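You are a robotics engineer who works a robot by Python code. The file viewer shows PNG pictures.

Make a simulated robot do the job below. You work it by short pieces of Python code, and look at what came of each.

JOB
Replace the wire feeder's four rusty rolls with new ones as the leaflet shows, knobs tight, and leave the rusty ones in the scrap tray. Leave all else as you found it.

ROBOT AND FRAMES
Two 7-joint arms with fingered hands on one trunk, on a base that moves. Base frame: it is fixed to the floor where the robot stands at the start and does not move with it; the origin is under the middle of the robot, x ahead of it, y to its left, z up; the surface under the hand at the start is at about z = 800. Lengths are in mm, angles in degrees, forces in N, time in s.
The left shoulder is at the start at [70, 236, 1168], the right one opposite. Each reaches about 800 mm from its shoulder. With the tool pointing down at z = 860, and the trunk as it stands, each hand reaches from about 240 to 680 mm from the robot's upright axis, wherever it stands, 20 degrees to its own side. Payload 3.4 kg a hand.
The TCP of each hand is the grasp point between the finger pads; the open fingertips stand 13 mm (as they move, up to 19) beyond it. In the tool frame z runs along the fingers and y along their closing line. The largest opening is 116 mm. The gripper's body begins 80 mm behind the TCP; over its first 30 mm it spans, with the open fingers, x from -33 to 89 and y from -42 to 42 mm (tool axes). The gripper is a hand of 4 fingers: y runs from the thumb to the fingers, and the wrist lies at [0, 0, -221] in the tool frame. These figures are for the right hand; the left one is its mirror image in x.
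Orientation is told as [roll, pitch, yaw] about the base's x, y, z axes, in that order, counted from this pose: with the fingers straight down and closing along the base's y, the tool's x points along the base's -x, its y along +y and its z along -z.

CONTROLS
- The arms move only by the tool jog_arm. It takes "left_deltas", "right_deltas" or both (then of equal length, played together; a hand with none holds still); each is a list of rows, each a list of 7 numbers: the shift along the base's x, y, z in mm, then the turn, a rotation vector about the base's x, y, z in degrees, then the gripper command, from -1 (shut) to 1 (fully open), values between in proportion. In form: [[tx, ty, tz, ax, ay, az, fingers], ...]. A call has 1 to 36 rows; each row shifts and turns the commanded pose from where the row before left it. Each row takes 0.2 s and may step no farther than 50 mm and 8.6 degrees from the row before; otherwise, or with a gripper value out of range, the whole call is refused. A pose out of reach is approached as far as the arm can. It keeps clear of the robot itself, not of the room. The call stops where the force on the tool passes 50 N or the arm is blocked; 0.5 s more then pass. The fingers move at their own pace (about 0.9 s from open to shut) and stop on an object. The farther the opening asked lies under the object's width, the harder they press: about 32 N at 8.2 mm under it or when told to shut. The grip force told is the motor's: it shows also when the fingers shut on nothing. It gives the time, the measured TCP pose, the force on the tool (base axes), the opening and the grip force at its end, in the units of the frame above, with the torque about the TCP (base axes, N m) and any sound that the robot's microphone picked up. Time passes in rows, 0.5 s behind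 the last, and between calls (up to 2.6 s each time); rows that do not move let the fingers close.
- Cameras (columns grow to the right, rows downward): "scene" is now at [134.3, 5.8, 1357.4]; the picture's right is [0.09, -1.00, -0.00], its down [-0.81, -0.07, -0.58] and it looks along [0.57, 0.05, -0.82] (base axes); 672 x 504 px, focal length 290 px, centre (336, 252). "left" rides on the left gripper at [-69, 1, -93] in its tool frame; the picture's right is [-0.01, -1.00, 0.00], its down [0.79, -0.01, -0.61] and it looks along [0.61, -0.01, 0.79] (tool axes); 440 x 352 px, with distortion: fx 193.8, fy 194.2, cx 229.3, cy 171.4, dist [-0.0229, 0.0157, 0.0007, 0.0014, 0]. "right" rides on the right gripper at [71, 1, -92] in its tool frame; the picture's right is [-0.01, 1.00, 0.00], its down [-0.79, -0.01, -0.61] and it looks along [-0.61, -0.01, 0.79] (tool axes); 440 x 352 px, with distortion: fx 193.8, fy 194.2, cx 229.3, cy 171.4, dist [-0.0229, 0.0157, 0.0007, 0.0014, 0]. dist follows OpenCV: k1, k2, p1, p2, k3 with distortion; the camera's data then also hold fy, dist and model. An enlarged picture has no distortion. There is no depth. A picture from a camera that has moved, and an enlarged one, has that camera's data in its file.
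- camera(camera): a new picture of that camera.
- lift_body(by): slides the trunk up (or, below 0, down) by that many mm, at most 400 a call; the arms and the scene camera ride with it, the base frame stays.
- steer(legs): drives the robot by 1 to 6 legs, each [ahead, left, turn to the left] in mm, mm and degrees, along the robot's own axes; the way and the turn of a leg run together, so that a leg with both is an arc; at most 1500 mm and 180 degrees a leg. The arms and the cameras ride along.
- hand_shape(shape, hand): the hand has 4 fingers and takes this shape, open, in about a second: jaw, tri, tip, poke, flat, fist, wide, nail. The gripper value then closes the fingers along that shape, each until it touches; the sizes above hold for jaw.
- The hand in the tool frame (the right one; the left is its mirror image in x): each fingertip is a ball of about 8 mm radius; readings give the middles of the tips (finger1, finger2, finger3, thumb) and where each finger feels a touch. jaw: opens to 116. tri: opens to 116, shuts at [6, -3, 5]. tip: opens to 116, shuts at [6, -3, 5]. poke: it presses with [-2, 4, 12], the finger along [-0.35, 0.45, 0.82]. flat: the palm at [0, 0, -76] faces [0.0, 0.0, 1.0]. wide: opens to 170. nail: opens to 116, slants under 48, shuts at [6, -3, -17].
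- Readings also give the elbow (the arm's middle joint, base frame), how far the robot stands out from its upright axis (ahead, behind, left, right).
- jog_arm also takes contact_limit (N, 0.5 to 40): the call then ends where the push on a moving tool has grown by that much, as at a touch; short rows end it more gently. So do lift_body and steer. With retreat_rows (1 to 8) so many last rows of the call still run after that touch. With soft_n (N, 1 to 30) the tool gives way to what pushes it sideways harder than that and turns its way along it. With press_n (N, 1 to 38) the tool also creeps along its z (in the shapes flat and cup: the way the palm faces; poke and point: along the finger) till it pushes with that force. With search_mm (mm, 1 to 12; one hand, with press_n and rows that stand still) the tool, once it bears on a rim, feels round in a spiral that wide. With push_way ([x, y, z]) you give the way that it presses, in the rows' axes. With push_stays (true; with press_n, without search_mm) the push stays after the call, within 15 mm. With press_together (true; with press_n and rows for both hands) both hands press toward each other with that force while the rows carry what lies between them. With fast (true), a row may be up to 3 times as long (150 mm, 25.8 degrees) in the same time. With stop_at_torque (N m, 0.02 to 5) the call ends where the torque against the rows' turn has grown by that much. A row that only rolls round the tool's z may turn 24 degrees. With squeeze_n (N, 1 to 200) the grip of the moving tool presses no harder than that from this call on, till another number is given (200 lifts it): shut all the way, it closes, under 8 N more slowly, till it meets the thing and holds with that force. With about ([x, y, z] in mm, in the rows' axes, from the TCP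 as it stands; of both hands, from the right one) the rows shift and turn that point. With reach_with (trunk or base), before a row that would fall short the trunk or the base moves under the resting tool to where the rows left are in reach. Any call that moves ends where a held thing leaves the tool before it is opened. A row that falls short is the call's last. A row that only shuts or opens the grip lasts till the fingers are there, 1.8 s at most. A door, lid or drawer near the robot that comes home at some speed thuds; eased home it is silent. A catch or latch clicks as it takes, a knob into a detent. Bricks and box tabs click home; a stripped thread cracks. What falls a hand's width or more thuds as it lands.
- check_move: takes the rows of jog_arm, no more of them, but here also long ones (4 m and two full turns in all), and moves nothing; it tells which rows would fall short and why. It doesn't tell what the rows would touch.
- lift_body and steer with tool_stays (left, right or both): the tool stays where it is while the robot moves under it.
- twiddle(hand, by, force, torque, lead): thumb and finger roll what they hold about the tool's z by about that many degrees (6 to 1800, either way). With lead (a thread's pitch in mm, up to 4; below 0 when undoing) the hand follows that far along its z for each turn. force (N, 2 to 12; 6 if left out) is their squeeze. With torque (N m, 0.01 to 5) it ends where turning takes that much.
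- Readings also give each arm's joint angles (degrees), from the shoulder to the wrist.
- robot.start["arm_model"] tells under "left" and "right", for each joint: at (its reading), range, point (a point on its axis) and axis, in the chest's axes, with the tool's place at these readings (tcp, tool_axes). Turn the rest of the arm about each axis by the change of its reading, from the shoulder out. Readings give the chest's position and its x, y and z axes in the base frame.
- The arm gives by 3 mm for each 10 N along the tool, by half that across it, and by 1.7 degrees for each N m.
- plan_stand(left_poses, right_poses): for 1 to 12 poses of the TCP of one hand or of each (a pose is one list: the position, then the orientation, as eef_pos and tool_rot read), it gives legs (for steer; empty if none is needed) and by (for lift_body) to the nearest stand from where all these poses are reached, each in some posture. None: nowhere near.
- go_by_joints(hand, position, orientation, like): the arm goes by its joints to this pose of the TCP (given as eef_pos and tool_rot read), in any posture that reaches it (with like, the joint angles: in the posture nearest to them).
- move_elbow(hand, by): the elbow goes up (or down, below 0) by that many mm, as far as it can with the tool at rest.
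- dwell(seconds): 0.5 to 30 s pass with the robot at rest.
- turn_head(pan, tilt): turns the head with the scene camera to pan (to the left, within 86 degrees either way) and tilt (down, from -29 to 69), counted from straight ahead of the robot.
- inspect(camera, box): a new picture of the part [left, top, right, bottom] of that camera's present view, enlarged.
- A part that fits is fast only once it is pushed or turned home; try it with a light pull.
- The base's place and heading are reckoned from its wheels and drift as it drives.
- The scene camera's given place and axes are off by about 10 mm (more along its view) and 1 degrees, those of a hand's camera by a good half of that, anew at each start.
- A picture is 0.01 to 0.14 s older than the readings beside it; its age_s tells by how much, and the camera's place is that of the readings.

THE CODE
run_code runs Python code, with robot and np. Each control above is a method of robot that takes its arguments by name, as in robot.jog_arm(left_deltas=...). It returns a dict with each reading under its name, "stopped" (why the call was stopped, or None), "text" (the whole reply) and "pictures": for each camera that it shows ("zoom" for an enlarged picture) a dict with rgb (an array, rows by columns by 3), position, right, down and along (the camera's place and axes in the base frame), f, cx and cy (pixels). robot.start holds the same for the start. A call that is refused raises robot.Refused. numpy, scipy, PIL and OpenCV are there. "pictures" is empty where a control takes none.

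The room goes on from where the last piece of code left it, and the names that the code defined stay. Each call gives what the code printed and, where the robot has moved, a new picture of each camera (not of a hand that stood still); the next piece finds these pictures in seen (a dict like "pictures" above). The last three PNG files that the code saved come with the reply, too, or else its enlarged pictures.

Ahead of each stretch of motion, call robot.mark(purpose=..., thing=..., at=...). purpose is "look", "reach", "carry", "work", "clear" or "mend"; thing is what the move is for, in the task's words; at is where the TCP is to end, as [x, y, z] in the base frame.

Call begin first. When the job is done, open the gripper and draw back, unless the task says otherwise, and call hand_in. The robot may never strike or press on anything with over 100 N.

Request:
begin()

```text
The code runs in /workdir/runs/start0.
clock: 0.0
left_eef_pos: [515.1, 49.7, 1149.2]
left_tool_rot: [0.0, 0.1, 0.0]
left_force: [0.4, 0.1, 0.1]
left_torque: [0.0, 0.03, 0.02]
left_opening: 116.1
left_gripper_force: 0.1
left_shape: jaw
left_fingertips: [[-19.1, 65.9, 5.1], [18.9, 66.1, 4.3], [19.4, -65.4, 4.4], [-19.0, -66.4, 4.8]]
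left_joint angles: [112.5, 12.8, -86.3, 63.9, -73.5, 107.0, -35.6]
left_elbow: [322.6, 270.5, 1277.5]
right_eef_pos: [366.0, -302.0, 1089.4]
right_tool_rot: [0.0, 0.0, 0.0]
right_force: [0.2, -0.4, 0.0]
right_torque: [-0.02, 0.03, -0.02]
right_opening: 115.9
right_gripper_force: 0.0
right_shape: jaw
right_fingertips: [[19.4, 66.5, 5.0], [-19.6, 65.2, 4.2], [-19.0, -65.7, 4.8], [18.7, -66.6, 4.7]]
right_joint angles: [-2.4, 123.5, 18.2, 121.3, -54.0, 84.4, 125.7]
right_elbow: [104.7, -457.5, 1322.4]
trunk travel left (down, up): [-675.0, 265.0]
robot x, y, heading: [-3.5, -1.6, 0.1]
stands out: [610.0, 263.0, 334.0, 538.0]
chest position: [2.4, -1.1, 1167.1]
chest axes: [[1.0, 0.0, -0.0025], [0.0, 1.0, 0.001], [0.0025, -0.001, 1.0]]
head pan, tilt: [5.1, 54.6]
at 0 s; pictures: scene, right, left
```

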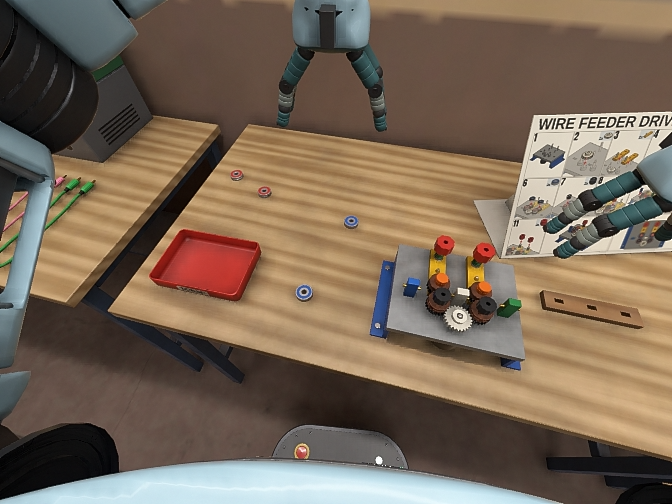

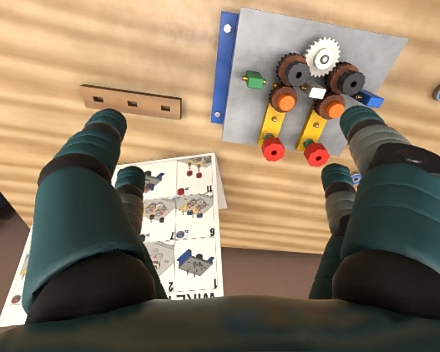

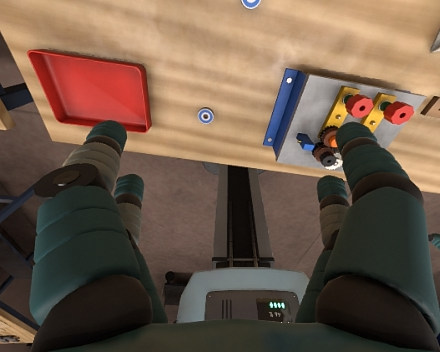

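```python
import numpy as np, cv2
from PIL import Image
print(robot.start.keys())
for k,v in robot.start['pictures'].items():
    print(k,{a:b for a,b in v.items() if a!='rgb'})
print(robot.start['arm_model'])
r=robot.inspect(camera='scene',box=[500,100,672,270])
r=robot.inspect(camera='scene',box=[370,225,540,375])
r=robot.inspect(camera='right',box=[0,140,230,330])
print(r['text'])
```

```text
dict_keys(['stopped', 'text', 'clock', 'left_eef_pos', 'left_tool_rot', 'left_force', 'left_torque', 'left_opening', 'left_gripper_force', 'left_shape', 'left_fingertips', 'left_joint angles', 'left_elbow', 'right_eef_pos', 'right_tool_rot', 'right_force', 'right_torque', 'right_opening', 'right_gripper_force', 'right_shape', 'right_fingertips', 'right_joint angles', 'right_elbow', 'trunk travel left (down, up)', 'robot x, y, heading', 'stands out', 'chest position', 'chest axes', 'head pan, tilt', 'pictures', 'arm_model'])
scene {'position': array([ 134.3,    5.8, 1357.4]), 'right': array([ 0.0884, -0.9961, -0.0012]), 'down': array([-0.8135, -0.0715, -0.5772]), 'along': array([ 0.5749,  0.052 , -0.8166]), 'f': 290.0, 'cx': 336.0, 'cy': 252.0, 'age_s': 0.039}
right {'position': array([ 296.4, -302.9, 1182. ]), 'right': array([0.0085, 1.    , 0.0014]), 'down': array([ 0.7956, -0.0076,  0.6058]), 'along': array([ 0.6057, -0.004 , -0.7956]), 'f': 193.8, 'cx': 229.3, 'cy': 171.4, 'fy': 194.2, 'dist': array([-0.0229,  0.0157,  0.0007,  0.0014,  0.    ]), 'model': 'radial', 'age_s': 0.037}
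left {'position': array([ 582.6,   50.2, 1241.7]), 'right': array([ 8.9e-03, -1.0e+00,  2.0e-04]), 'down': array([-0.7944, -0.0069,  0.6074]), 'along': array([-0.6073, -0.0056, -0.7945]), 'f': 193.8, 'cx': 229.3, 'cy': 171.4, 'fy': 194.2, 'dist': array([-0.0229,  0.0157,  0.0007,  0.0014,  0.    ]), 'model': 'radial', 'age_s': 0.019}
{'left': {'at': [112.53, 12.76, -86.26, 63.9, -73.54, 107.0, -35.64], 'range': [[-66.0, 170.0], [-23.0, 147.0], [-147.0, 147.0], [2.0, 144.0], [-164.0, 164.0], [-115.0, 115.0], [-172.0, 172.0]], 'point': [[67.1, 170.4, 0.1], [67.1, 237.3, 0.0], [140.9, 255.4, 30.8], [318.3, 269.9, 107.0], [393.2, 212.4, 143.6], [507.9, 52.2, 204.8], [508.2, 52.1, 149.8]], 'axis': [[0.0, -1.0, 0.001], [-0.3854, 0.0009, 0.9227], [-0.9, -0.2212, -0.3757], [0.3979, -0.0645, -0.9152], [-0.5559, 0.7766, -0.2964], [0.8126, 0.5828, 0.0027], [-0.0047, 0.0019, 1.0]], 'slides': [False, False, False, False, False, False, False], 'tcp': [509.0, 51.8, -16.7], 'tool_axes': [[-1.0, -0.0001, -0.0047], [-0.0001, 1.0, -0.0019], [0.0047, -0.0019, -1.0]]}, 'right': {'at': [-2.36, 123.46, 18.21, 121.28, -53.99, 84.36, 125.68], 'range': [[-66.0, 170.0], [-23.0, 147.0], [-147.0, 147.0], [2.0, 144.0], [-164.0, 164.0], [-115.0, 115.0], [-172.0, 172.0]], 'point': [[67.1, -168.0, 0.4], [67.1, -234.9, 0.5], [68.8, -303.3, 45.8], [100.4, -458.0, 157.8], [193.7, -419.5, 165.4], [360.7, -299.7, 145.7], [360.9, -299.8, 90.7]], 'axis': [[0.0, -1.0, 0.001], [-0.9993, 0.0, 0.0386], [0.0213, -0.8337, 0.5518], [-0.2816, 0.5245, 0.8035], [0.8088, 0.5802, -0.0953], [-0.5831, 0.8124, -0.0029], [0.0042, -0.0006, -1.0]], 'slides': [False, False, False, False, False, False, False], 'tcp': [361.6, -299.9, -75.7], 'tool_axes': [[-1.0, 0.0001, -0.0042], [0.0001, 1.0, -0.0006], [0.0042, -0.0006, -1.0]]}}
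1.84 times; it has an f, cx and cy of its own
at 0 s; pictures: 002_zoom.png, 003_zoom.png, 004_zoom.png
```

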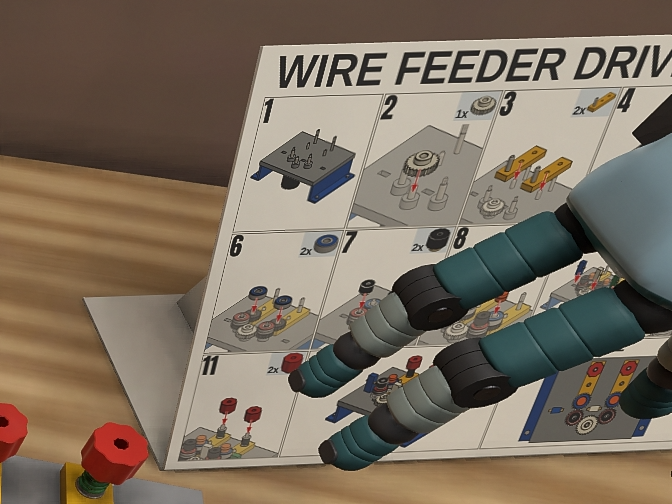

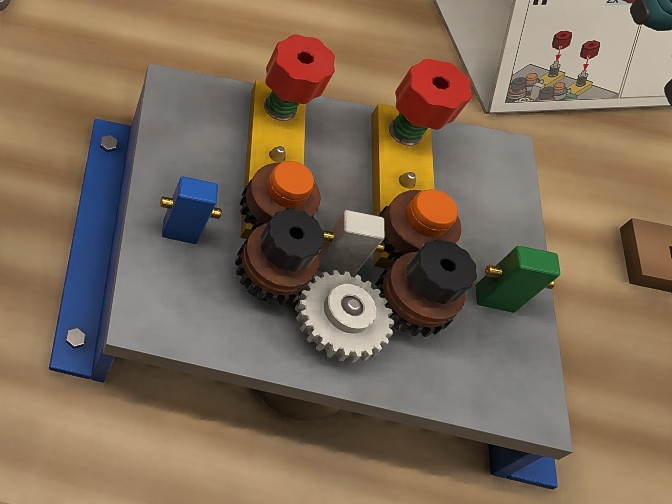

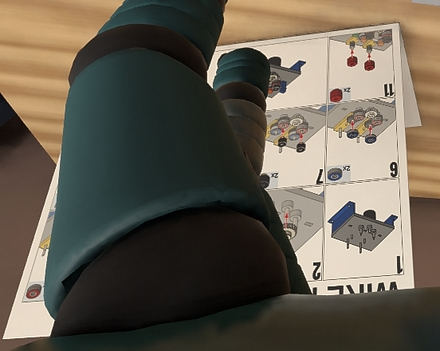

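```python
S0=robot.start['pictures']
Z={}
def zoom(cam,box,name=None):
    r=robot.inspect(camera=cam,box=box); p=r['pictures']['zoom']
    if name: Z[name]=p
    return p
def save(img,name): Image.fromarray(np.ascontiguousarray(img)).save(name)
a=zoom('scene',[215,155,290,211],'red0')
b=zoom('scene',[275,200,395,310],'blue0')
c=zoom('scene',[405,230,517,340],'feed0')
```

```text
at 0 s; pictures: 005_zoom.png, 006_zoom.png, 007_zoom.png
```

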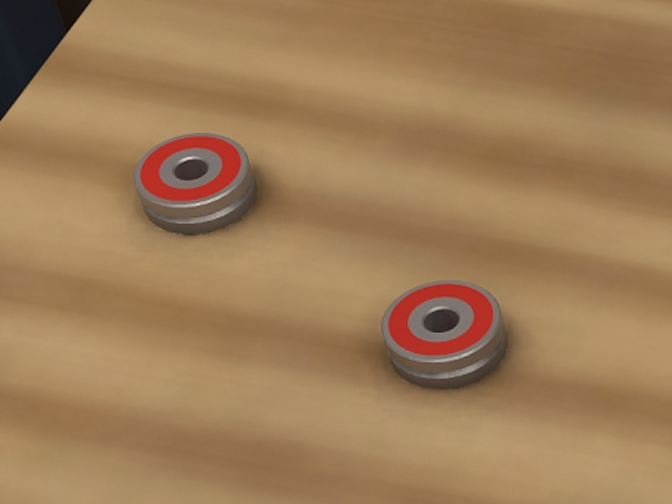

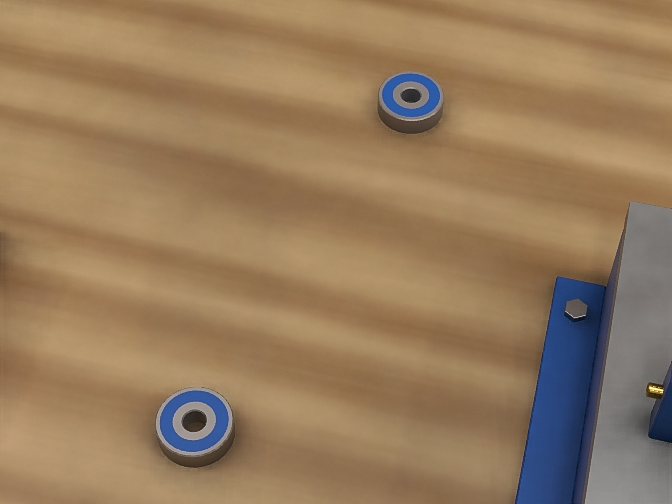

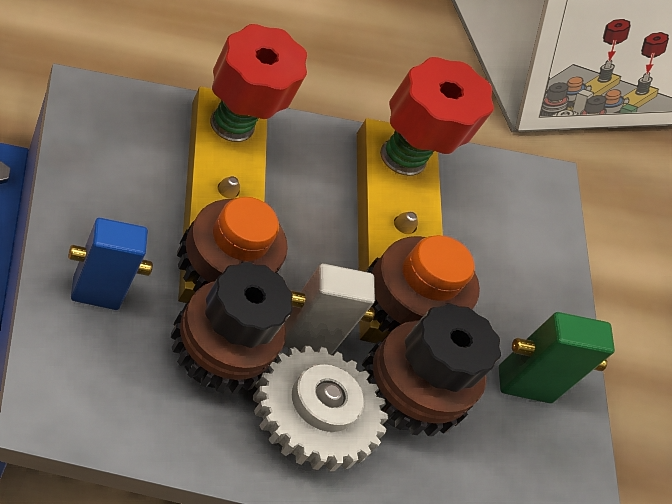

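```python
a=zoom('right',[235,30,395,175],'rfeed0')
b=zoom('left',[280,70,430,190],'lfeed0')
c=zoom('scene',[530,270,660,350],'rack0')
```

```text
at 0 s; pictures: 008_zoom.png, 009_zoom.png, 010_zoom.png
```

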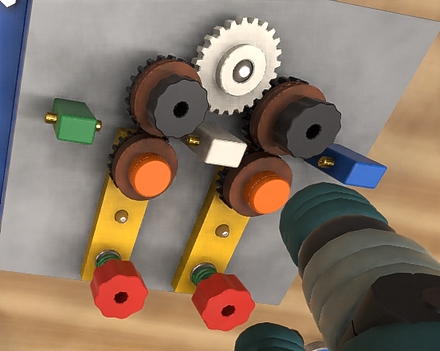

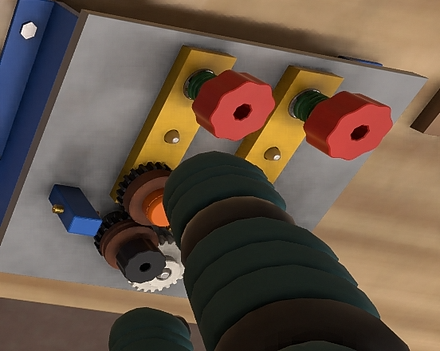

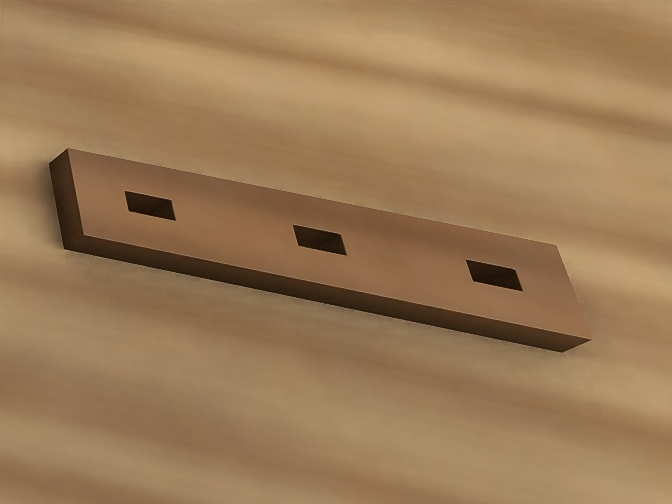

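```python
def ray(p,u,v):
    x=(u-p['cx'])/p['f']; y=(v-p['cy'])/p.get('fy',p['f'])
    if 'dist' in p and p.get('dist') is not None:
        K=np.array([[p['f'],0,p['cx']],[0,p.get('fy',p['f']),p['cy']],[0,0,1.]])
        x,y=cv2.undistortPoints(np.array([[[u,v]]],float),K,np.array(p['dist']))[0,0]
    d=np.array(p['along'])+x*np.array(p['right'])+y*np.array(p['down'])
    return np.array(p['position'],float),d/np.linalg.norm(d)
def atz(p,u,v,z):
    o,d=ray(p,u,v); return o+d*(z-o[2])/d[2]
def proj(p,X):
    q=np.array(X,float)-p['position']; x=q@p['right']/(q@p['along']); y=q@p['down']/(q@p['along'])
    if p.get('dist') is not None:
        k1,k2,p1,p2,k3=p['dist']; r2=x*x+y*y; k=1+k1*r2+k2*r2*r2+k3*r2**3
        x,y=x*k+2*p1*x*y+p2*(r2+2*x*x), y*k+p1*(r2+2*y*y)+2*p2*x*y
    return np.array([p['cx']+p['f']*x,p['cy']+p.get('fy',p['f'])*y])
def tri(*obs):
    A=np.zeros((3,3));b=np.zeros(3);R=[]
    for p,u,v in obs:
        o,d=ray(p,u,v);M=np.eye(3)-np.outer(d,d);A+=M;b+=M@o;R.append((o,M))
    X=np.linalg.solve(A,b)
    return X,[round(float(np.linalg.norm(M@(X-o))),2) for o,M in R]
np.set_printoptions(precision=1,suppress=True)
F,R_,L_=Z['feed0'],Z['rfeed0'],Z['lfeed0']
print('redL',tri((F,267,56),(R_,229,311),(L_,242,111)))
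print('redR',tri((F,451,90),(R_,121,298),(L_,358,132)))
print('blkL',tri((F,255,295),(R_,313,131),(L_,145,267)))
print('blkR',tri((F,461,338),(R_,180,109)))
print('orL',tri((F,248,219),(R_,270,194)))
print('orR',tri((F,441,260),(R_,152,176)))
print('gear',tri((F,333,391),(R_,244,72)))
print('pivL',tri((F,230,183),(R_,224,231),(L_,174,140)))
print('pivR',tri((F,408,219),(R_,122,216),(L_,277,157)))
s=S0['scene']
for n,(u,v) in dict(r1=(237,174),r2=(264,191),b1=(351,220),b2=(304,292),tray=(207,265),leafL=(503,258),rack=(590,310)).items(): print(n,atz(s,u,v,805))
robot.mark(purpose='look',thing='leaflet',at=[366,-302,1089])
r=robot.turn_head(pan=-32,tilt=45)
print(r['text'])
```

```text
redL (array([ 472.1, -165.6,  929.1]), [3.12, 6.86, 4.21])
redR (array([ 461.5, -236.8,  928.7]), [3.01, 6.3, 3.61])
blkL (array([ 363.6, -149.6,  925.4]), [4.35, 7.12, 3.68])
blkR (array([ 349.3, -219. ,  931.6]), [5.12, 5.12])
orL (array([ 396.9, -154.5,  920.5]), [5.68, 5.68])
orR (array([ 386. , -223.9,  920.2]), [5.52, 5.52])
gear (array([ 336.7, -181.7,  907.6]), [5.07, 5.07])
pivL (array([ 437.5, -160.8,  884. ]), [4.42, 7.5, 3.67])
pivR (array([ 426.5, -232.3,  884.4]), [4.22, 7.94, 4.52])
r1 [772.4 349.5 805. ]
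r2 [709.9 255.7 805. ]
b1 [625.3  11.9 805. ]
b2 [413.5  99.5 805. ]
tray [461.8 328.5 805. ]
leafL [ 540.  -342.7  805. ]
rack [ 424.2 -488.4  805. ]
clock: 1.4
left_eef_pos: [515.1, 49.7, 1149.2]
left_tool_rot: [0.1, 0.2, 0.0]
left_force: [0.2, 0.0, 0.1]
left_torque: [0.03, -0.03, -0.04]
left_opening: 116.1
left_gripper_force: 0.1
left_shape: jaw
left_fingertips: [[-19.1, 65.9, 5.1], [18.9, 66.1, 4.3], [19.4, -65.4, 4.4], [-19.0, -66.4, 4.8]]
left_joint angles: [112.5, 12.7, -86.3, 63.8, -73.5, 107.1, -35.7]
left_elbow: [322.0, 266.0, 1275.8]
right_eef_pos: [366.2, -302.1, 1089.6]
right_tool_rot: [0.0, 0.0, 0.0]
right_force: [0.1, 0.1, -0.4]
right_torque: [-0.01, -0.01, -0.03]
right_opening: 115.9
right_gripper_force: 0.1
right_shape: jaw
right_fingertips: [[19.4, 66.5, 5.0], [-19.6, 65.2, 4.2], [-19.0, -65.7, 4.8], [18.7, -66.6, 4.7]]
right_joint angles: [-2.4, 123.5, 18.2, 121.1, -53.9, 84.4, 125.6]
right_elbow: [104.7, -457.5, 1322.4]
trunk travel left (down, up): [-675.0, 265.0]
robot x, y, heading: [-3.5, -1.6, 0.1]
stands out: [610.0, 263.0, 334.0, 538.0]
chest position: [2.5, -1.1, 1167.1]
chest axes: [[1.0, 0.0, -0.0025], [0.0, 1.0, 0.001], [0.0025, -0.001, 1.0]]
head pan, tilt: [-31.9, 45.1]
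at 1 s; pictures: scene
```

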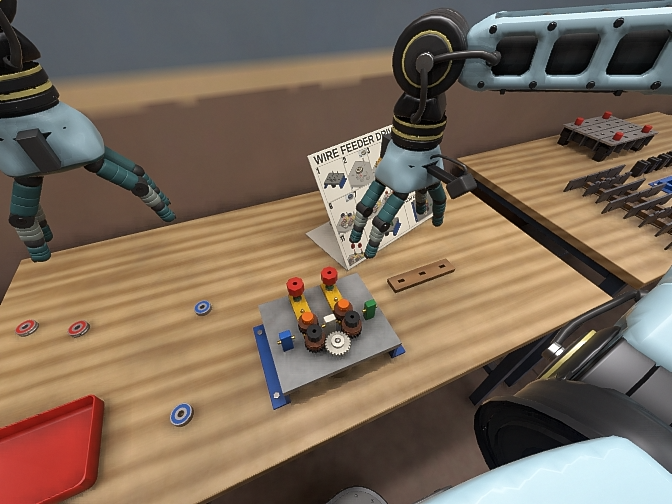

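```python
from scipy.spatial.transform import Rotation as Rot
S1=seen['scene']
a=zoom('scene',[270,255,400,365],'feed1')
rows=[[-105/5,-90/5,-40/5,0,0,0,1]]*5
print(robot.check_move(right_deltas=rows)['text'])
robot.mark(purpose='look',thing='leaflet',at=[261,-392,1050])
r=robot.jog_arm(right_deltas=rows)
def st(r,h=None):
    for hh in ([h] if h else ['left','right']):
        print(hh,'pos',r[hh+'_eef_pos'],'rot',r[hh+'_tool_rot'],'F',r[hh+'_force'],'T',r[hh+'_torque'],'open',r[hh+'_opening'],'grip',r[hh+'_gripper_force'],r[hh+'_shape'])
    print('stopped',r['stopped'],'t',r['clock'])
st(r)
```

```text
every row is in reach
right fingertips at the last pose, as now bent (base frame): [[242.0, -325.0, 1046.0], [280.0, -325.0, 1046.0], [280.0, -457.0, 1046.0], [242.0, -457.0, 1046.0]]
left pos [515.1, 49.7, 1149.1] rot [0.1, 0.2, 0.0] F [-0.1, -0.1, 0.8] T [0.02, 0.01, -0.02] open 116.1 grip 0.1 jaw
right pos [259.2, -388.9, 1048.8] rot [0.0, 0.0, 0.0] F [-0.8, -0.2, 0.3] T [0.01, -0.03, -0.02] open 115.9 grip 0.1 jaw
stopped None t 3.7
at 4 s; pictures: scene, right, 013_zoom.png
```

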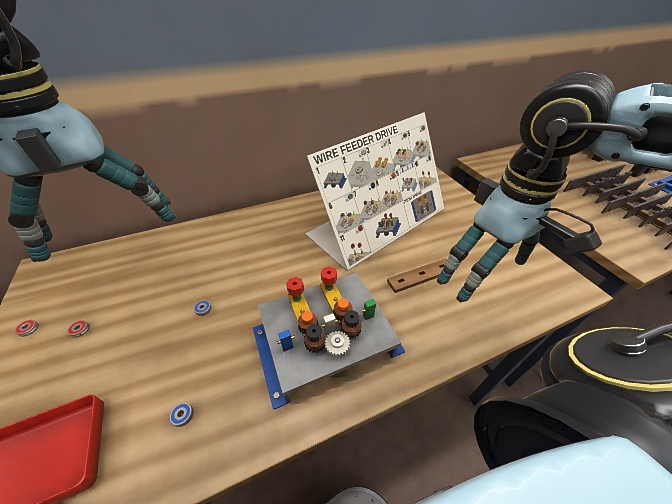

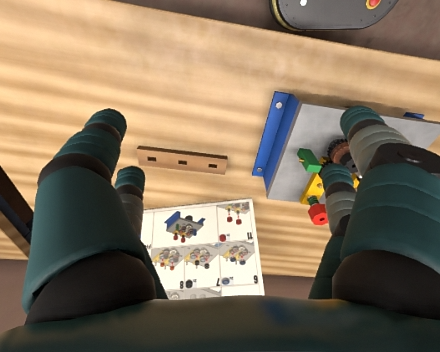

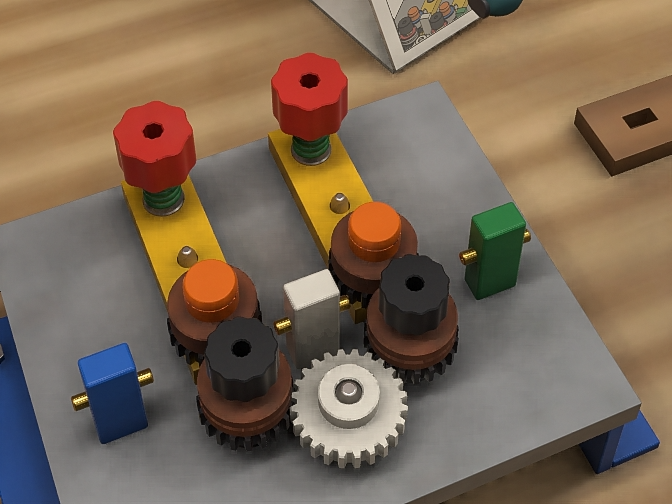

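```python
S2=dict(seen)
full=zoom('scene',[280,105,480,275],'leaf')
corn=np.array([[307.5,155],[424.5,112.5],[444,206],[348,269]])
def rectify(box,W=2400,H=1650):
    p=zoom('scene',box); s=seen['scene']
    src=np.array([proj(p,ray(s,u,v)[0]+500*ray(s,u,v)[1]) for u,v in corn],np.float32)
    M=cv2.getPerspectiveTransform(src,np.array([[0,0],[W,0],[W,H],[0,H]],np.float32))
    return cv2.warpPerspective(p['rgb'],M,(W,H),flags=cv2.INTER_CUBIC),cv2.warpPerspective(np.ones(p['rgb'].shape[:2],np.uint8),M,(W,H))
out=np.zeros((1650,2400,3),np.uint8)
for x in (300,345):
    for y in (105,150,192):
        im,m=rectify([x,y,x+112,y+84]); m=cv2.erode(m,np.ones((9,9),np.uint8))>0; out[m]=im[m]
save(out[150:1150,:1450],'leafA.png');save(out[150:1150,950:],'leafB.png');save(out[1050:,:],'leafC.png')
```

```text
at 4 s; pictures: leafA.png, leafB.png
```

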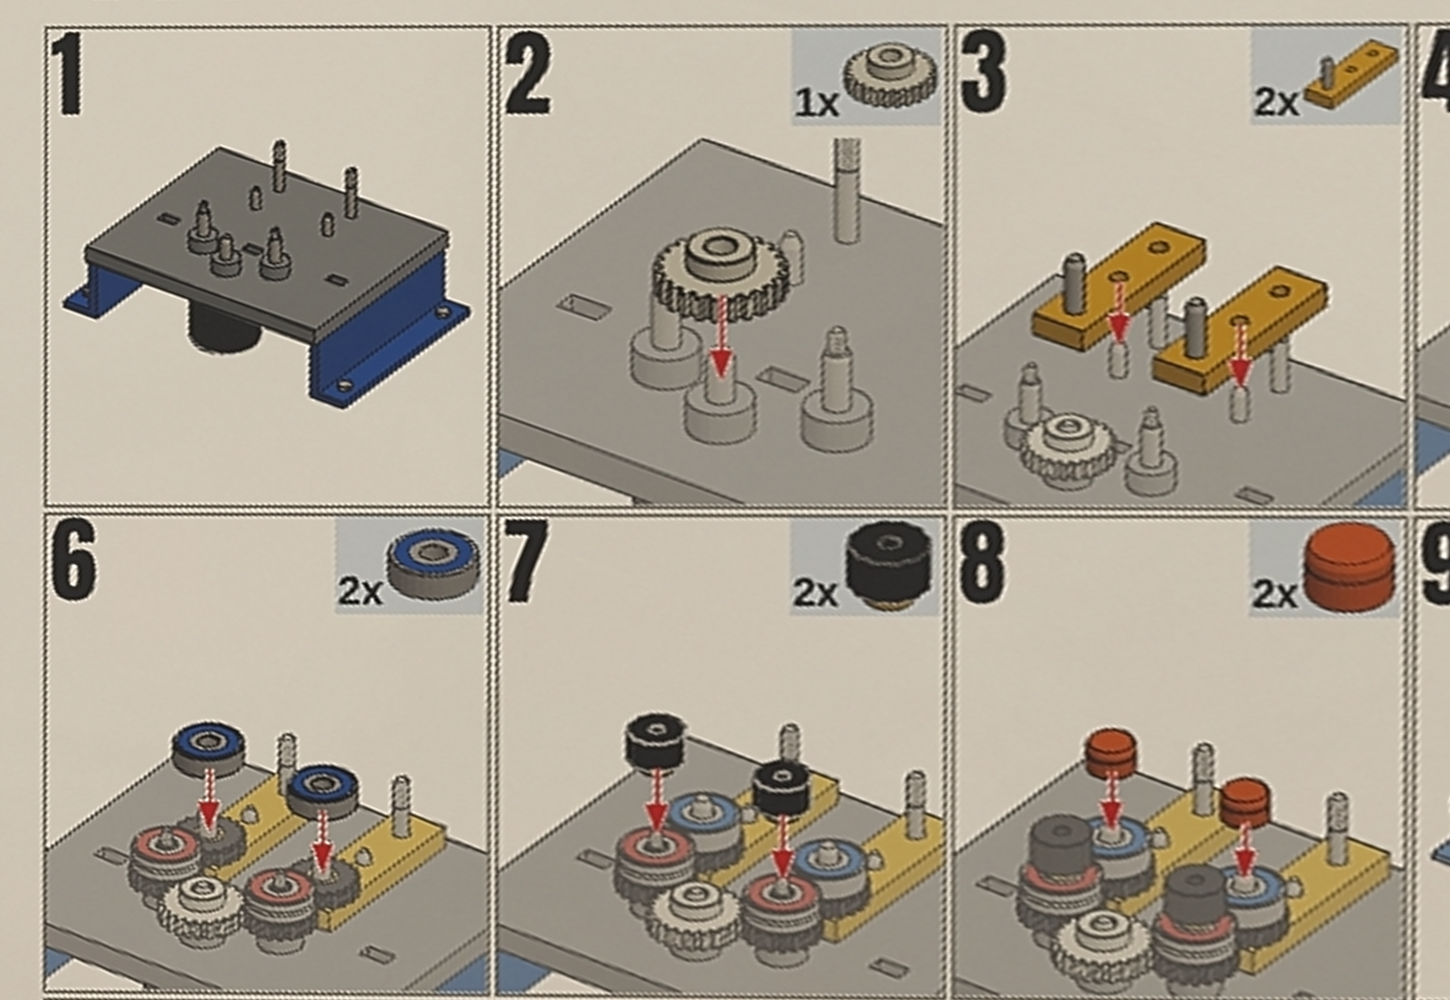

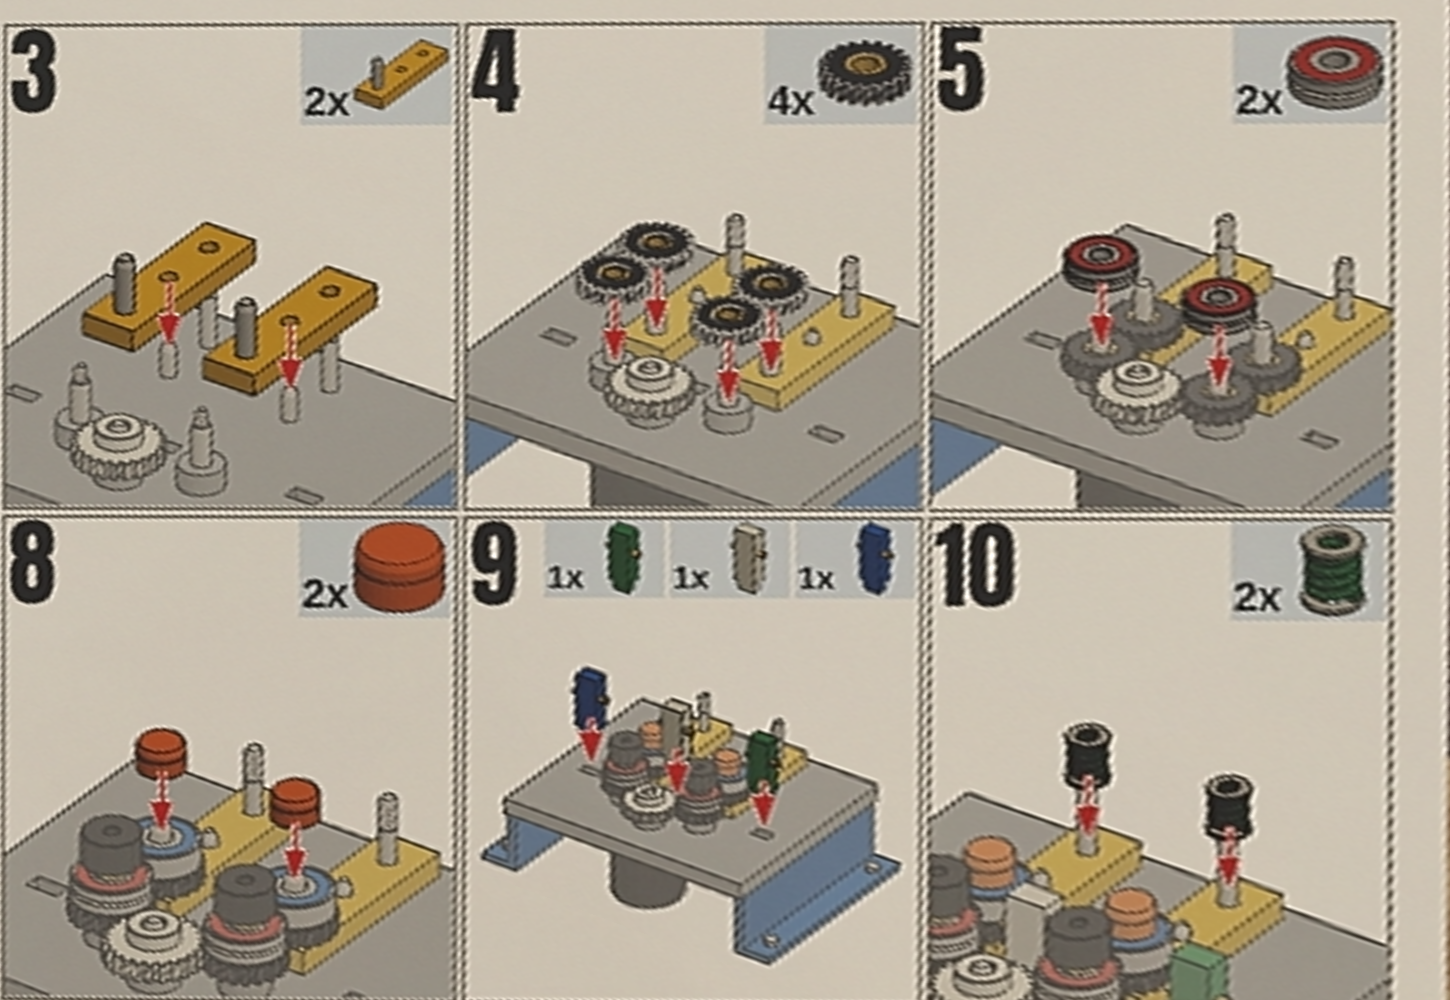

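```python
save(out[1100:,:1300],'leafC1.png');save(out[1100:,1200:],'leafC2.png')
```

```text
at 4 s; pictures: leafC1.png, leafC2.png
```

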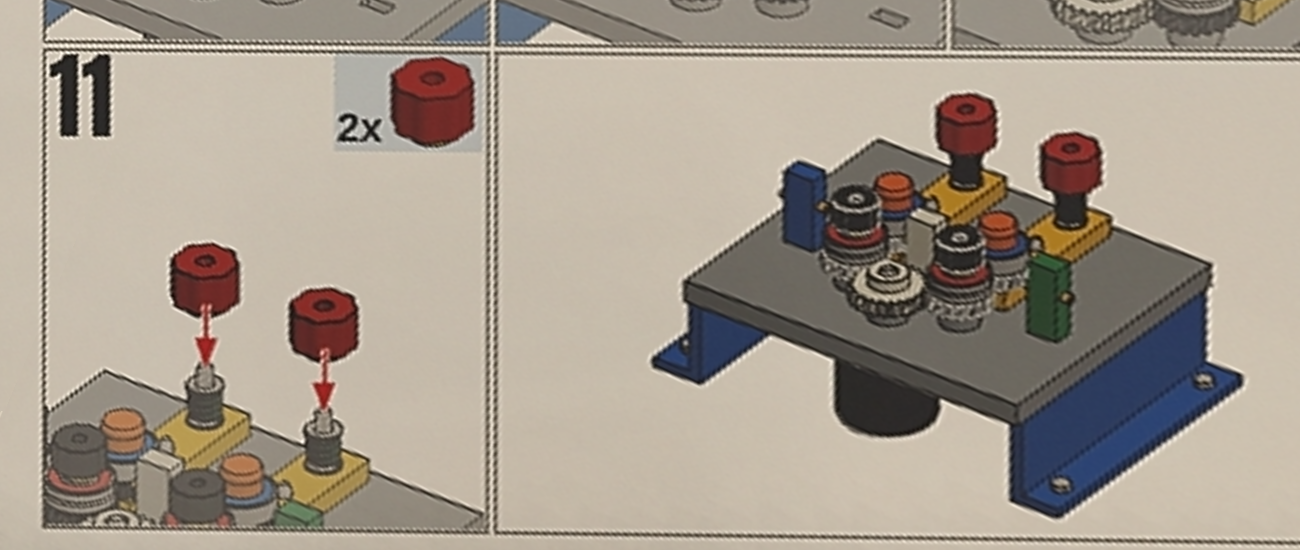

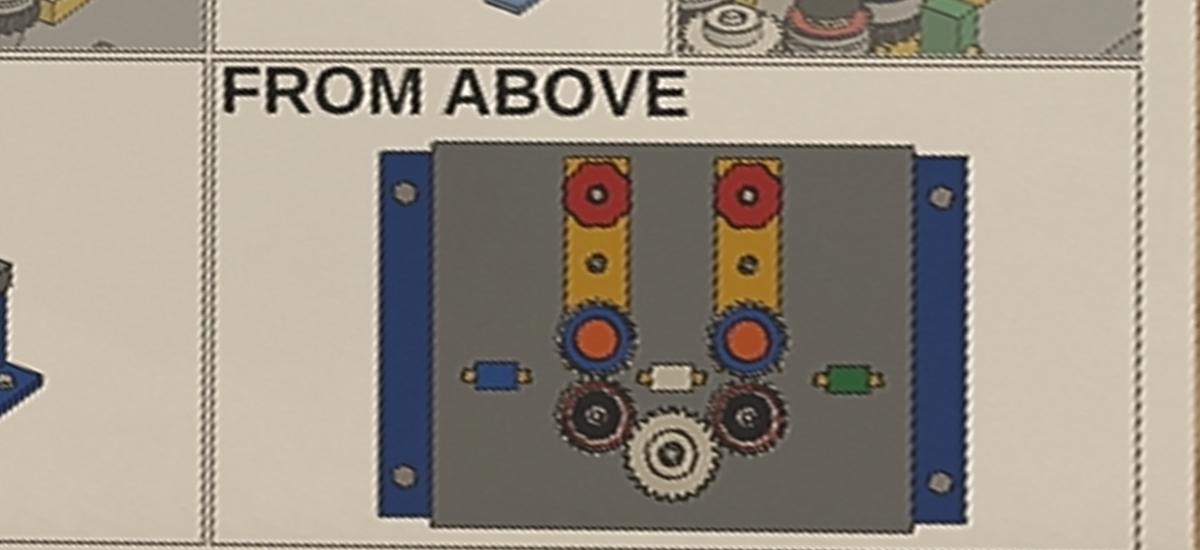

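```python
for k in ['feed0','feed1','rfeed0','lfeed0','red0']:
    print(k,{a:np.round(b,4).tolist() if not isinstance(b,str) else b for a,b in Z[k].items() if a!='rgb'})
a=zoom('scene',[275,268,387,352],'feed2')
b=zoom('scene',[240,250,420,420],'plate2')
c=zoom('right',[240,80,400,230],'rfeed2')
```

```text
feed0 {'position': [134.3, 5.8, 1357.4], 'right': [0.0884, -0.9961, -0.0012], 'down': [-0.8135, -0.0715, -0.5772], 'along': [0.5749, 0.052, -0.8166], 'f': 1328.9, 'cx': -236.7, 'cy': 100.8, 'age_s': 0.039}
feed1 {'position': [131.5, -50.0, 1371.7], 'right': [-0.5282, -0.8491, 0.0005], 'down': [-0.6032, 0.3749, -0.704], 'along': [0.5976, -0.3721, -0.7102], 'f': 1328.9, 'cx': 340.6, 'cy': -13.7, 'age_s': 0.033}
rfeed0 {'position': [296.4, -302.9, 1182.0], 'right': [0.0085, 1.0, 0.0014], 'down': [0.7956, -0.0076, 0.6058], 'along': [0.6057, -0.004, -0.7956], 'f': 465.3, 'cx': 13.3, 'cy': 341.9, 'age_s': 0.037}
lfeed0 {'position': [582.6, 50.2, 1241.7], 'right': [0.0089, -1.0, 0.0002], 'down': [-0.7944, -0.0069, 0.6074], 'along': [-0.6073, -0.0056, -0.7945], 'f': 563.3, 'cx': -146.2, 'cy': 296.5, 'age_s': 0.019}
red0 {'position': [134.3, 5.8, 1357.4], 'right': [0.0884, -0.9961, -0.0012], 'down': [-0.8135, -0.0715, -0.5772], 'along': [0.5749, 0.052, -0.8166], 'f': 2598.7, 'cx': 1084.2, 'cy': 870.2, 'age_s': 0.039}
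at 4 s; pictures: 024_zoom.png, 025_zoom.png, 026_zoom.png
```

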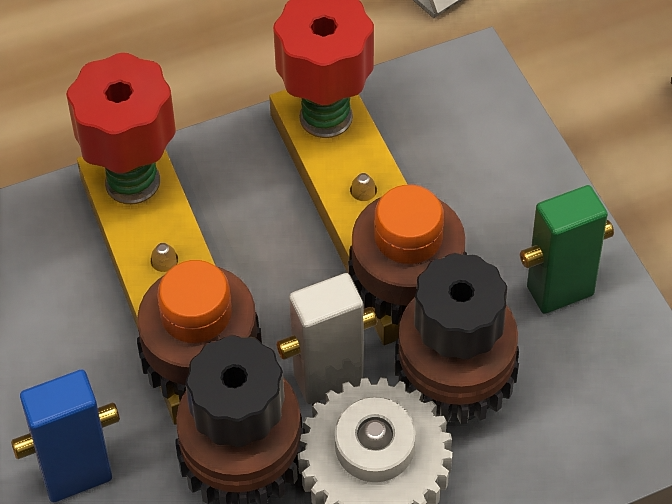

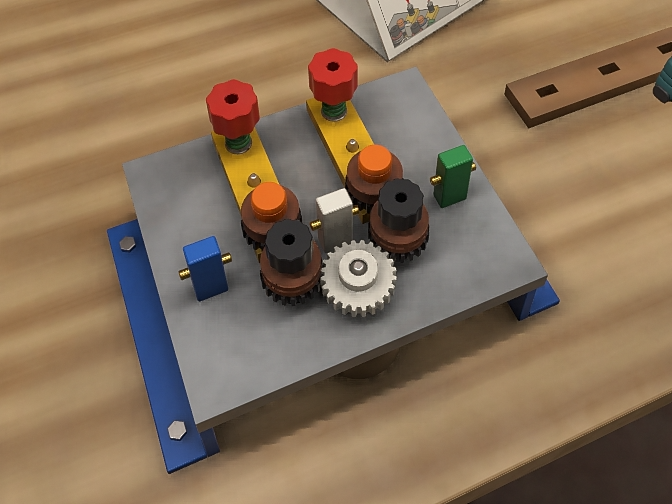

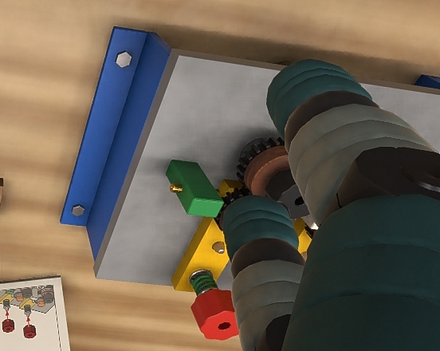

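```python
R0=np.diag([-1.,1,-1])
def Rtool(rot): return Rot.from_euler('xyz',rot,degrees=True).as_matrix()@R0
def tips(r,h): return np.array(r[h+'_eef_pos'])+np.array(r[h+'_fingertips'])@Rtool(r[h+'_tool_rot']).T
def sph(img,p,X,rad,col=(255,255,0)):
    d=X-p['position'];D=np.linalg.norm(d);d=d/D;e1=np.cross(d,[0.3,0.1,1]);e1/=np.linalg.norm(e1);e2=np.cross(d,e1)
    c=p['position']+d*(D-rad*rad/D);rr=rad*np.sqrt(1-(rad/D)**2)
    pts=np.array([proj(p,c+rr*(np.cos(t)*e1+np.sin(t)*e2)) for t in np.linspace(0,2*np.pi,40)])
    cv2.polylines(img,[np.round(pts*16).astype(np.int32)],True,col,1,cv2.LINE_AA,4)
def circ(img,p,X,rad,col=(255,255,0)):
    pts=np.array([proj(p,np.array(X)+rad*np.array([np.cos(t),np.sin(t),0])) for t in np.linspace(0,2*np.pi,60)])
    cv2.polylines(img,[np.round(pts*16).astype(np.int32)],True,col,1,cv2.LINE_AA,4)
cur=r
ims=[]
for h in ['right','left']:
    row=[]
    for box in ([60,95,190,199],[290,95,420,199]):
        p=zoom(h,box,h+'tip%d'%box[0]);im=p['rgb'].copy()
        for X in tips(cur,h): sph(im,p,X,8)
        row.append(im)
    ims.append(np.hstack(row))
save(np.vstack(ims),'tips.png')
row=[]
for box,h in (([405,225,517,309],'right'),([0,185,112,269],'left')):
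    p=zoom('scene',box,'stip'+h);im=p['rgb'].copy()
    for X in tips(cur,h): sph(im,p,X,8)
    row.append(im)
save(np.hstack(row),'tips2.png')
```

```text
at 4 s; pictures: tips.png, tips2.png
```

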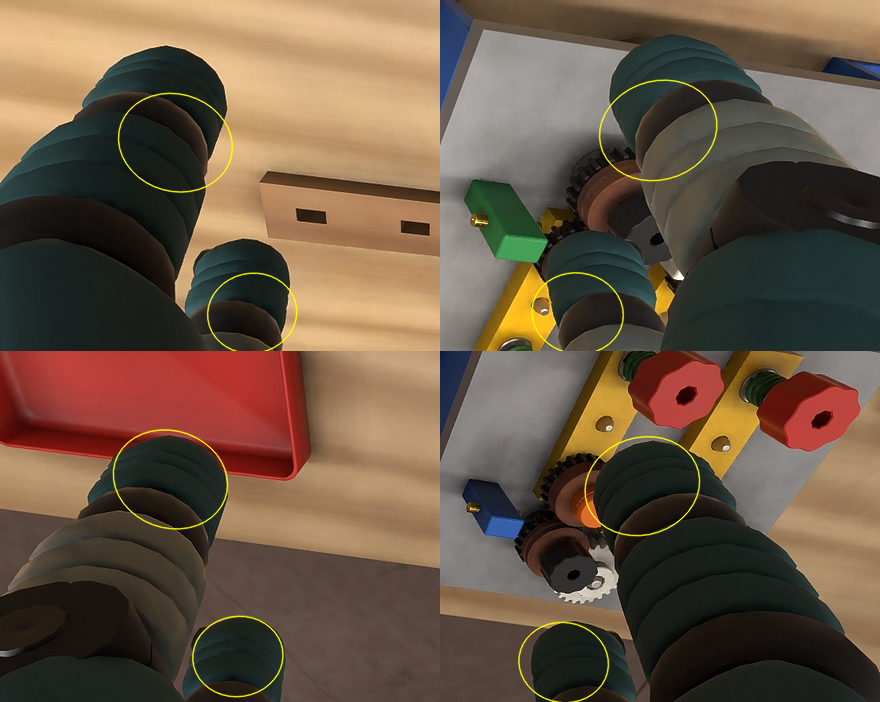

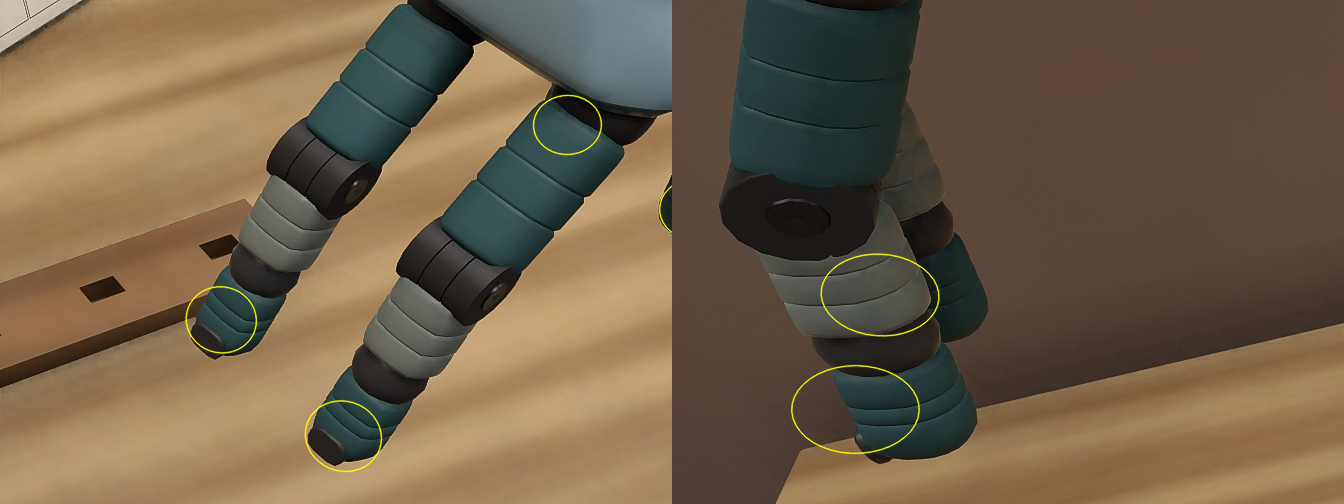

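```python
a=zoom('left',[170,80,243,138],'lb2')
a2=zoom('left',[15,35,165,155],'ltray')
b=zoom('scene',[0,285,112,369],'red2')
c=zoom('scene',[110,290,280,440],'blue2')
save(np.hstack([a['rgb'][:351],a2['rgb'][:351]]),'t1.png');save(b['rgb'],'t2.png');save(c['rgb'],'t3.png')
```

```text
at 4 s; pictures: t1.png, t2.png, t3.png
```

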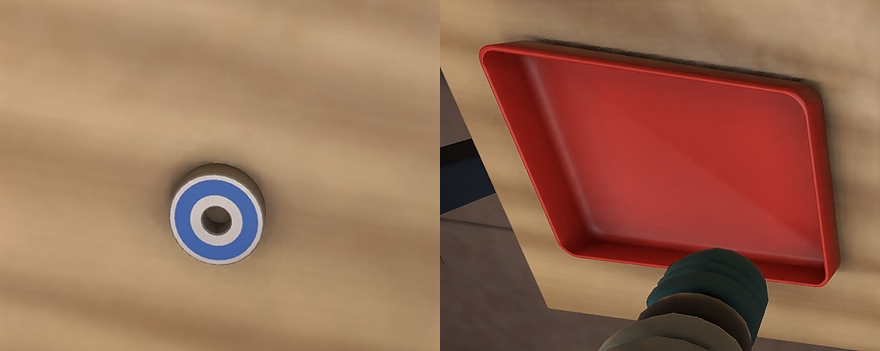

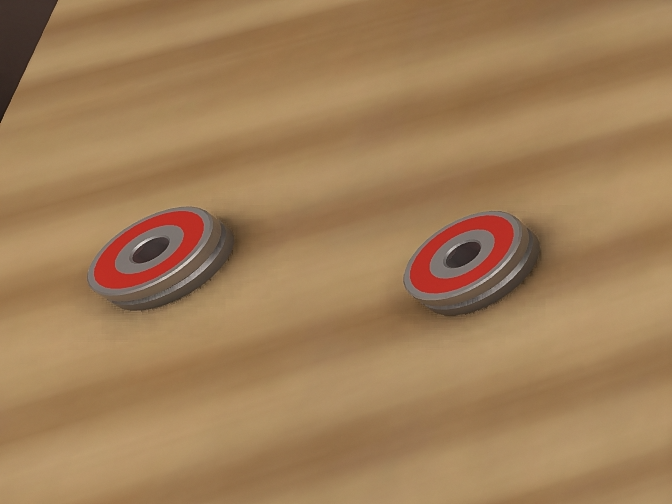

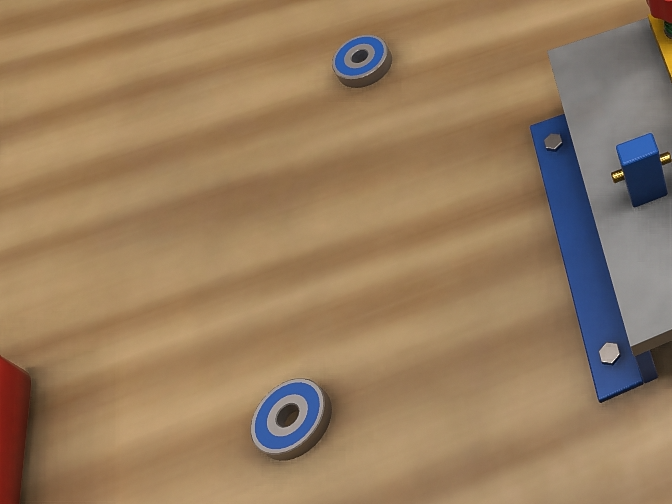

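```python
from scipy.optimize import least_squares
p=dict(S0['scene']);p.update(f=290*3.36,cx=(336-355+.5)*3.36-.5,cy=(252-225+.5)*3.36-.5);Z['plate0']=p
camof={k:('right' if k[0]=='r' and not k.startswith('red') else 'left' if k[0]=='l' and k!='leaf' else 'scene') for k in Z}
OBS=[]
def add(pic,**k):
    for n,uv in k.items(): OBS.append((pic,n,uv))
add('feed0',redL=(267,56),redR=(451,90),blkL=(255,295),blkR=(461,338),orL=(248,219),orR=(441,260),pivL=(230,183),pivR=(408,219))
add('feed2',redL=(119,92),redR=(324,26),blkL=(235,376),blkR=(461,291),orL=(194,287),orR=(409,210),pivL=(162,249),pivR=(364,180),cFR=(493,29))
add('rfeed0',redL=(229,311),redR=(121,298),blkL=(313,131),blkR=(180,109),orL=(270,194),orR=(152,176),pivL=(224,231),pivR=(122,216))
add('lfeed0',redL=(242,111),redR=(358,132),blkL=(145,267),pivL=(174,140),pivR=(277,157),cFL=(83,11),cFR=(427,77),bFL=(29,31))
add('plate2',cFL=(123,164),cFR=(417,69),cNR=(547,277),cNL=(197,425),bFL=(127,243),bNL=(177,429))
add('plate0',cFL=(148,66),cFR=(533,137),cNR=(570,451),cNL=(103,345),bFL=(109,143),bNL=(76,337))
add('rfeed2',cNR=(179,56),cFR=(97,278),redR=(225,326))
add('blue0',b1=(411,95),b2=(195,420));add('blue2',b1=(359.5,57),b2=(287.5,415));add('lb2',b2=(216,220))
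add('red0',r1=(191,168),r2=(441,320));add('red2',r1=(150.5,250.5),r2=(462,255))
TIPS=[]
tr,tl=tips(cur,'right'),tips(cur,'left')
def addtip(pic,T,uv):
    i=np.argmin([np.linalg.norm(proj(Z[pic],X)-uv) for X in T]);TIPS.append((pic,T[i],uv))
addtip('righttip60',tr,(170,96));addtip('righttip60',tr,(245,279));addtip('righttip290',tr,(228,84));addtip('righttip290',tr,(152,271))
addtip('lefttip60',tl,(171,133));addtip('lefttip60',tl,(238,306));addtip('lefttip290',tl,(212,138));addtip('lefttip290',tl,(136,311))
addtip('stipright',tr,(228,327));addtip('stipright',tr,(350,432));addtip('stipleft',tl,(243,415));addtip('stipleft',tl,(263,300))
def corr(p,o):
    q=dict(p);M=np.array([p['right'],p['down'],p['along']],float).T
    U,_,Vt=np.linalg.svd(M);M=U@Vt
    q['position']=np.array(p['position'])+M@o[:3];M2=M@Rot.from_rotvec(np.radians(o[3:])).as_matrix()
    q['right'],q['down'],q['along']=M2.T;return q
names=sorted({n for _,n,_ in OBS})
X0=np.array([atz(Z[[o for o in OBS if o[1]==n][0][0]],*[o for o in OBS if o[1]==n][0][2],880) for n in names])
cams=['scene','left','right']
same=[('redL','redR'),('blkL','blkR'),('orL','orR'),('pivL','pivR'),('cFL','cFR'),('cFL','cNL'),('cFL','cNR'),('bFL','bNL'),('b1','b2'),('r1','b2'),('r2','b2')]
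def res(x):
    O=dict(zip(cams,x[:18].reshape(3,6)));P=dict(zip(names,x[18:].reshape(-1,3)));e=[]
    C={k:corr(Z[k],O[camof[k]]) for k in {o[0] for o in OBS}|{t[0] for t in TIPS}}
    for pic,n,uv in OBS: e+=list((proj(C[pic],P[n])-uv)*np.linalg.norm(P[n]-C[pic]['position'])/C[pic]['f']/0.6)
    for pic,X,uv in TIPS: e+=list((proj(C[pic],X)-uv)*np.linalg.norm(X-C[pic]['position'])/C[pic]['f']/(2 if camof[pic]=='scene' else 1.0))
    for a,b in same: e.append((P[a][2]-P[b][2])/0.3)
    e+=list(O['scene']/[7,7,10,.8,.8,.8])+list(O['left']/[4,4,5,.5,.5,.5])+list(O['right']/[4,4,5,.5,.5,.5])
    return np.array(e)
sol=least_squares(res,np.r_[np.zeros(18),X0.ravel()],loss='soft_l1')
OFF=dict(zip(cams,sol.x[:18].reshape(3,6)));P=dict(zip(names,sol.x[18:].reshape(-1,3)))
np.set_printoptions(precision=2)
print(OFF);[print(n,P[n]) for n in names];print(np.round(sol.fun,1))
```

```text
{'scene': array([-6.06,  1.61, -6.25,  0.28,  0.16,  0.18]), 'left': array([-0.97, -1.94,  1.78, -0.8 ,  0.02,  0.15]), 'right': array([-1.43,  7.32,  4.08, -0.04,  0.52,  0.74])}
b1 [615.26  14.8  816.68]
b2 [408.84 103.11 816.67]
bFL [486.16 -72.82 814.61]
bNL [349.35 -51.16 814.6 ]
blkL [ 365.59 -146.77  929.33]
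blkR [ 354.33 -217.35  929.29]
cFL [509.92 -89.47 870.75]
cFR [ 473.59 -315.87  870.97]
cNL [323.59 -59.92 870.74]
cNR [ 288.75 -285.9   870.71]
orL [ 403.02 -152.33  919.57]
orR [ 391.4  -222.66  919.55]
pivL [ 438.7  -157.96  890.11]
pivR [ 427.41 -229.17  890.14]
r1 [766.92 352.23 816.68]
r2 [704.77 256.94 816.68]
redL [ 473.11 -163.51  933.56]
redR [ 461.85 -234.5   933.53]
[-1.3 -0.5 -0.7 -0.3 -0.2 -0.4 -0.1 -0.1  0.7  0.7  1.1  0.1  0.7  0.
  1.8 -0.2 -0.2 -0.2  0.2 -0.1  0.4 -0.1  1.  -0.1 -0.3  1.4 -0.1  2.1
  0.9  1.6  0.9  0.6  0.2 -0.5 -1.4 -0.5 -0.4 -0.1 -0.3 -0.2  0.4  0.3
  0.   2.2  0.4  2.   1.2  1.9  0.2  3.   0.1  0.5  1.4  0.  -0.4  0.
  0.  -0.3 -2.4 -0.3  5.6  0.7 -0.1 -0.3 -0.4 -0.  -1.4  0.6 -0.3 -2.2
 -0.8 -3.2 -1.7  0.2  0.  -0.  -0.4 -0.  -0.1 -0.8 -1.4  1.9  0.3  0.
  2.3  0.2  0.4 -0.   0.4  0.2  0.3 -2.  -0.7 -3.   1.7 -2.6 -0.8  0.5
 -1.   0.1  0.3 -0.7  0.2 -0.5  0.1  0.3 -0.5  0.6 -0.9  0.1  0.1 -0.5
  0.3 -0.3 -1.9  0.  -0.5  0.4  0.5 -2.  -1.1  0.1 -0.3 -0.6  0.2  0.2
  0.2 -0.6 -1.2  0.1  0.4 -1.3  0.3 -0.2 -0.1 -0.1 -0.2  0.3  0.1  0.1
  0.1 -0.1 -0.7  0.1  0.2  0.   0.   0.   0.  -0.9  0.2 -0.6  0.4  0.2
  0.2 -0.2 -0.5  0.4 -1.6  0.   0.3 -0.4  1.8  0.8 -0.1  1.   1.5]
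at 4 s; pictures: none, as the robot has not moved
```

```python
def C(k): return corr(Z[k],OFF[camof[k]])
def fitcirc(p,pts,xy=None,z=None):
    # circle on a vertical axis: either the axis (xy) or the height (z) is known
    def f(x):
        zz=x[0] if z is None else z; c=np.array(xy) if xy is not None else x[2:4]
        return [np.linalg.norm(atz(p,u,v,zz)[:2]-c)-x[1] for u,v in pts]
    c0=np.mean([atz(p,u,v,z or 900)[:2] for u,v in pts],0)
    s=least_squares(f,[z or 900,15,*c0]);return s.x,np.round(s.fun,1)
def big(p,box,k=3,draw=None):
    q=dict(p);x0,y0,x1,y1=box
    q['rgb']=cv2.resize(p['rgb'][y0:y1,x0:x1],None,fx=k,fy=k,interpolation=cv2.INTER_CUBIC)
    q['f']=p['f']*k;q['cx']=(p['cx']-x0+.5)*k-.5;q['cy']=(p['cy']-y0+.5)*k-.5
    if 'fy' in p:q['fy']=p['fy']*k
    return q
def gam(im,g=0.6): return (255*(im/255.)**g).astype(np.uint8)
Q=big(C('feed2'),[260,150,640,460],3);save(gam(Q['rgb']),'q.png')
Q2=big(C('red0'),[360,260,530,400],4);save(Q2['rgb'],'q2.png')
Q3=big(C('blue0'),[140,370,250,480],6);save(Q3['rgb'],'q3.png')
```

```text
at 4 s; pictures: q.png, q2.png, q3.png
```

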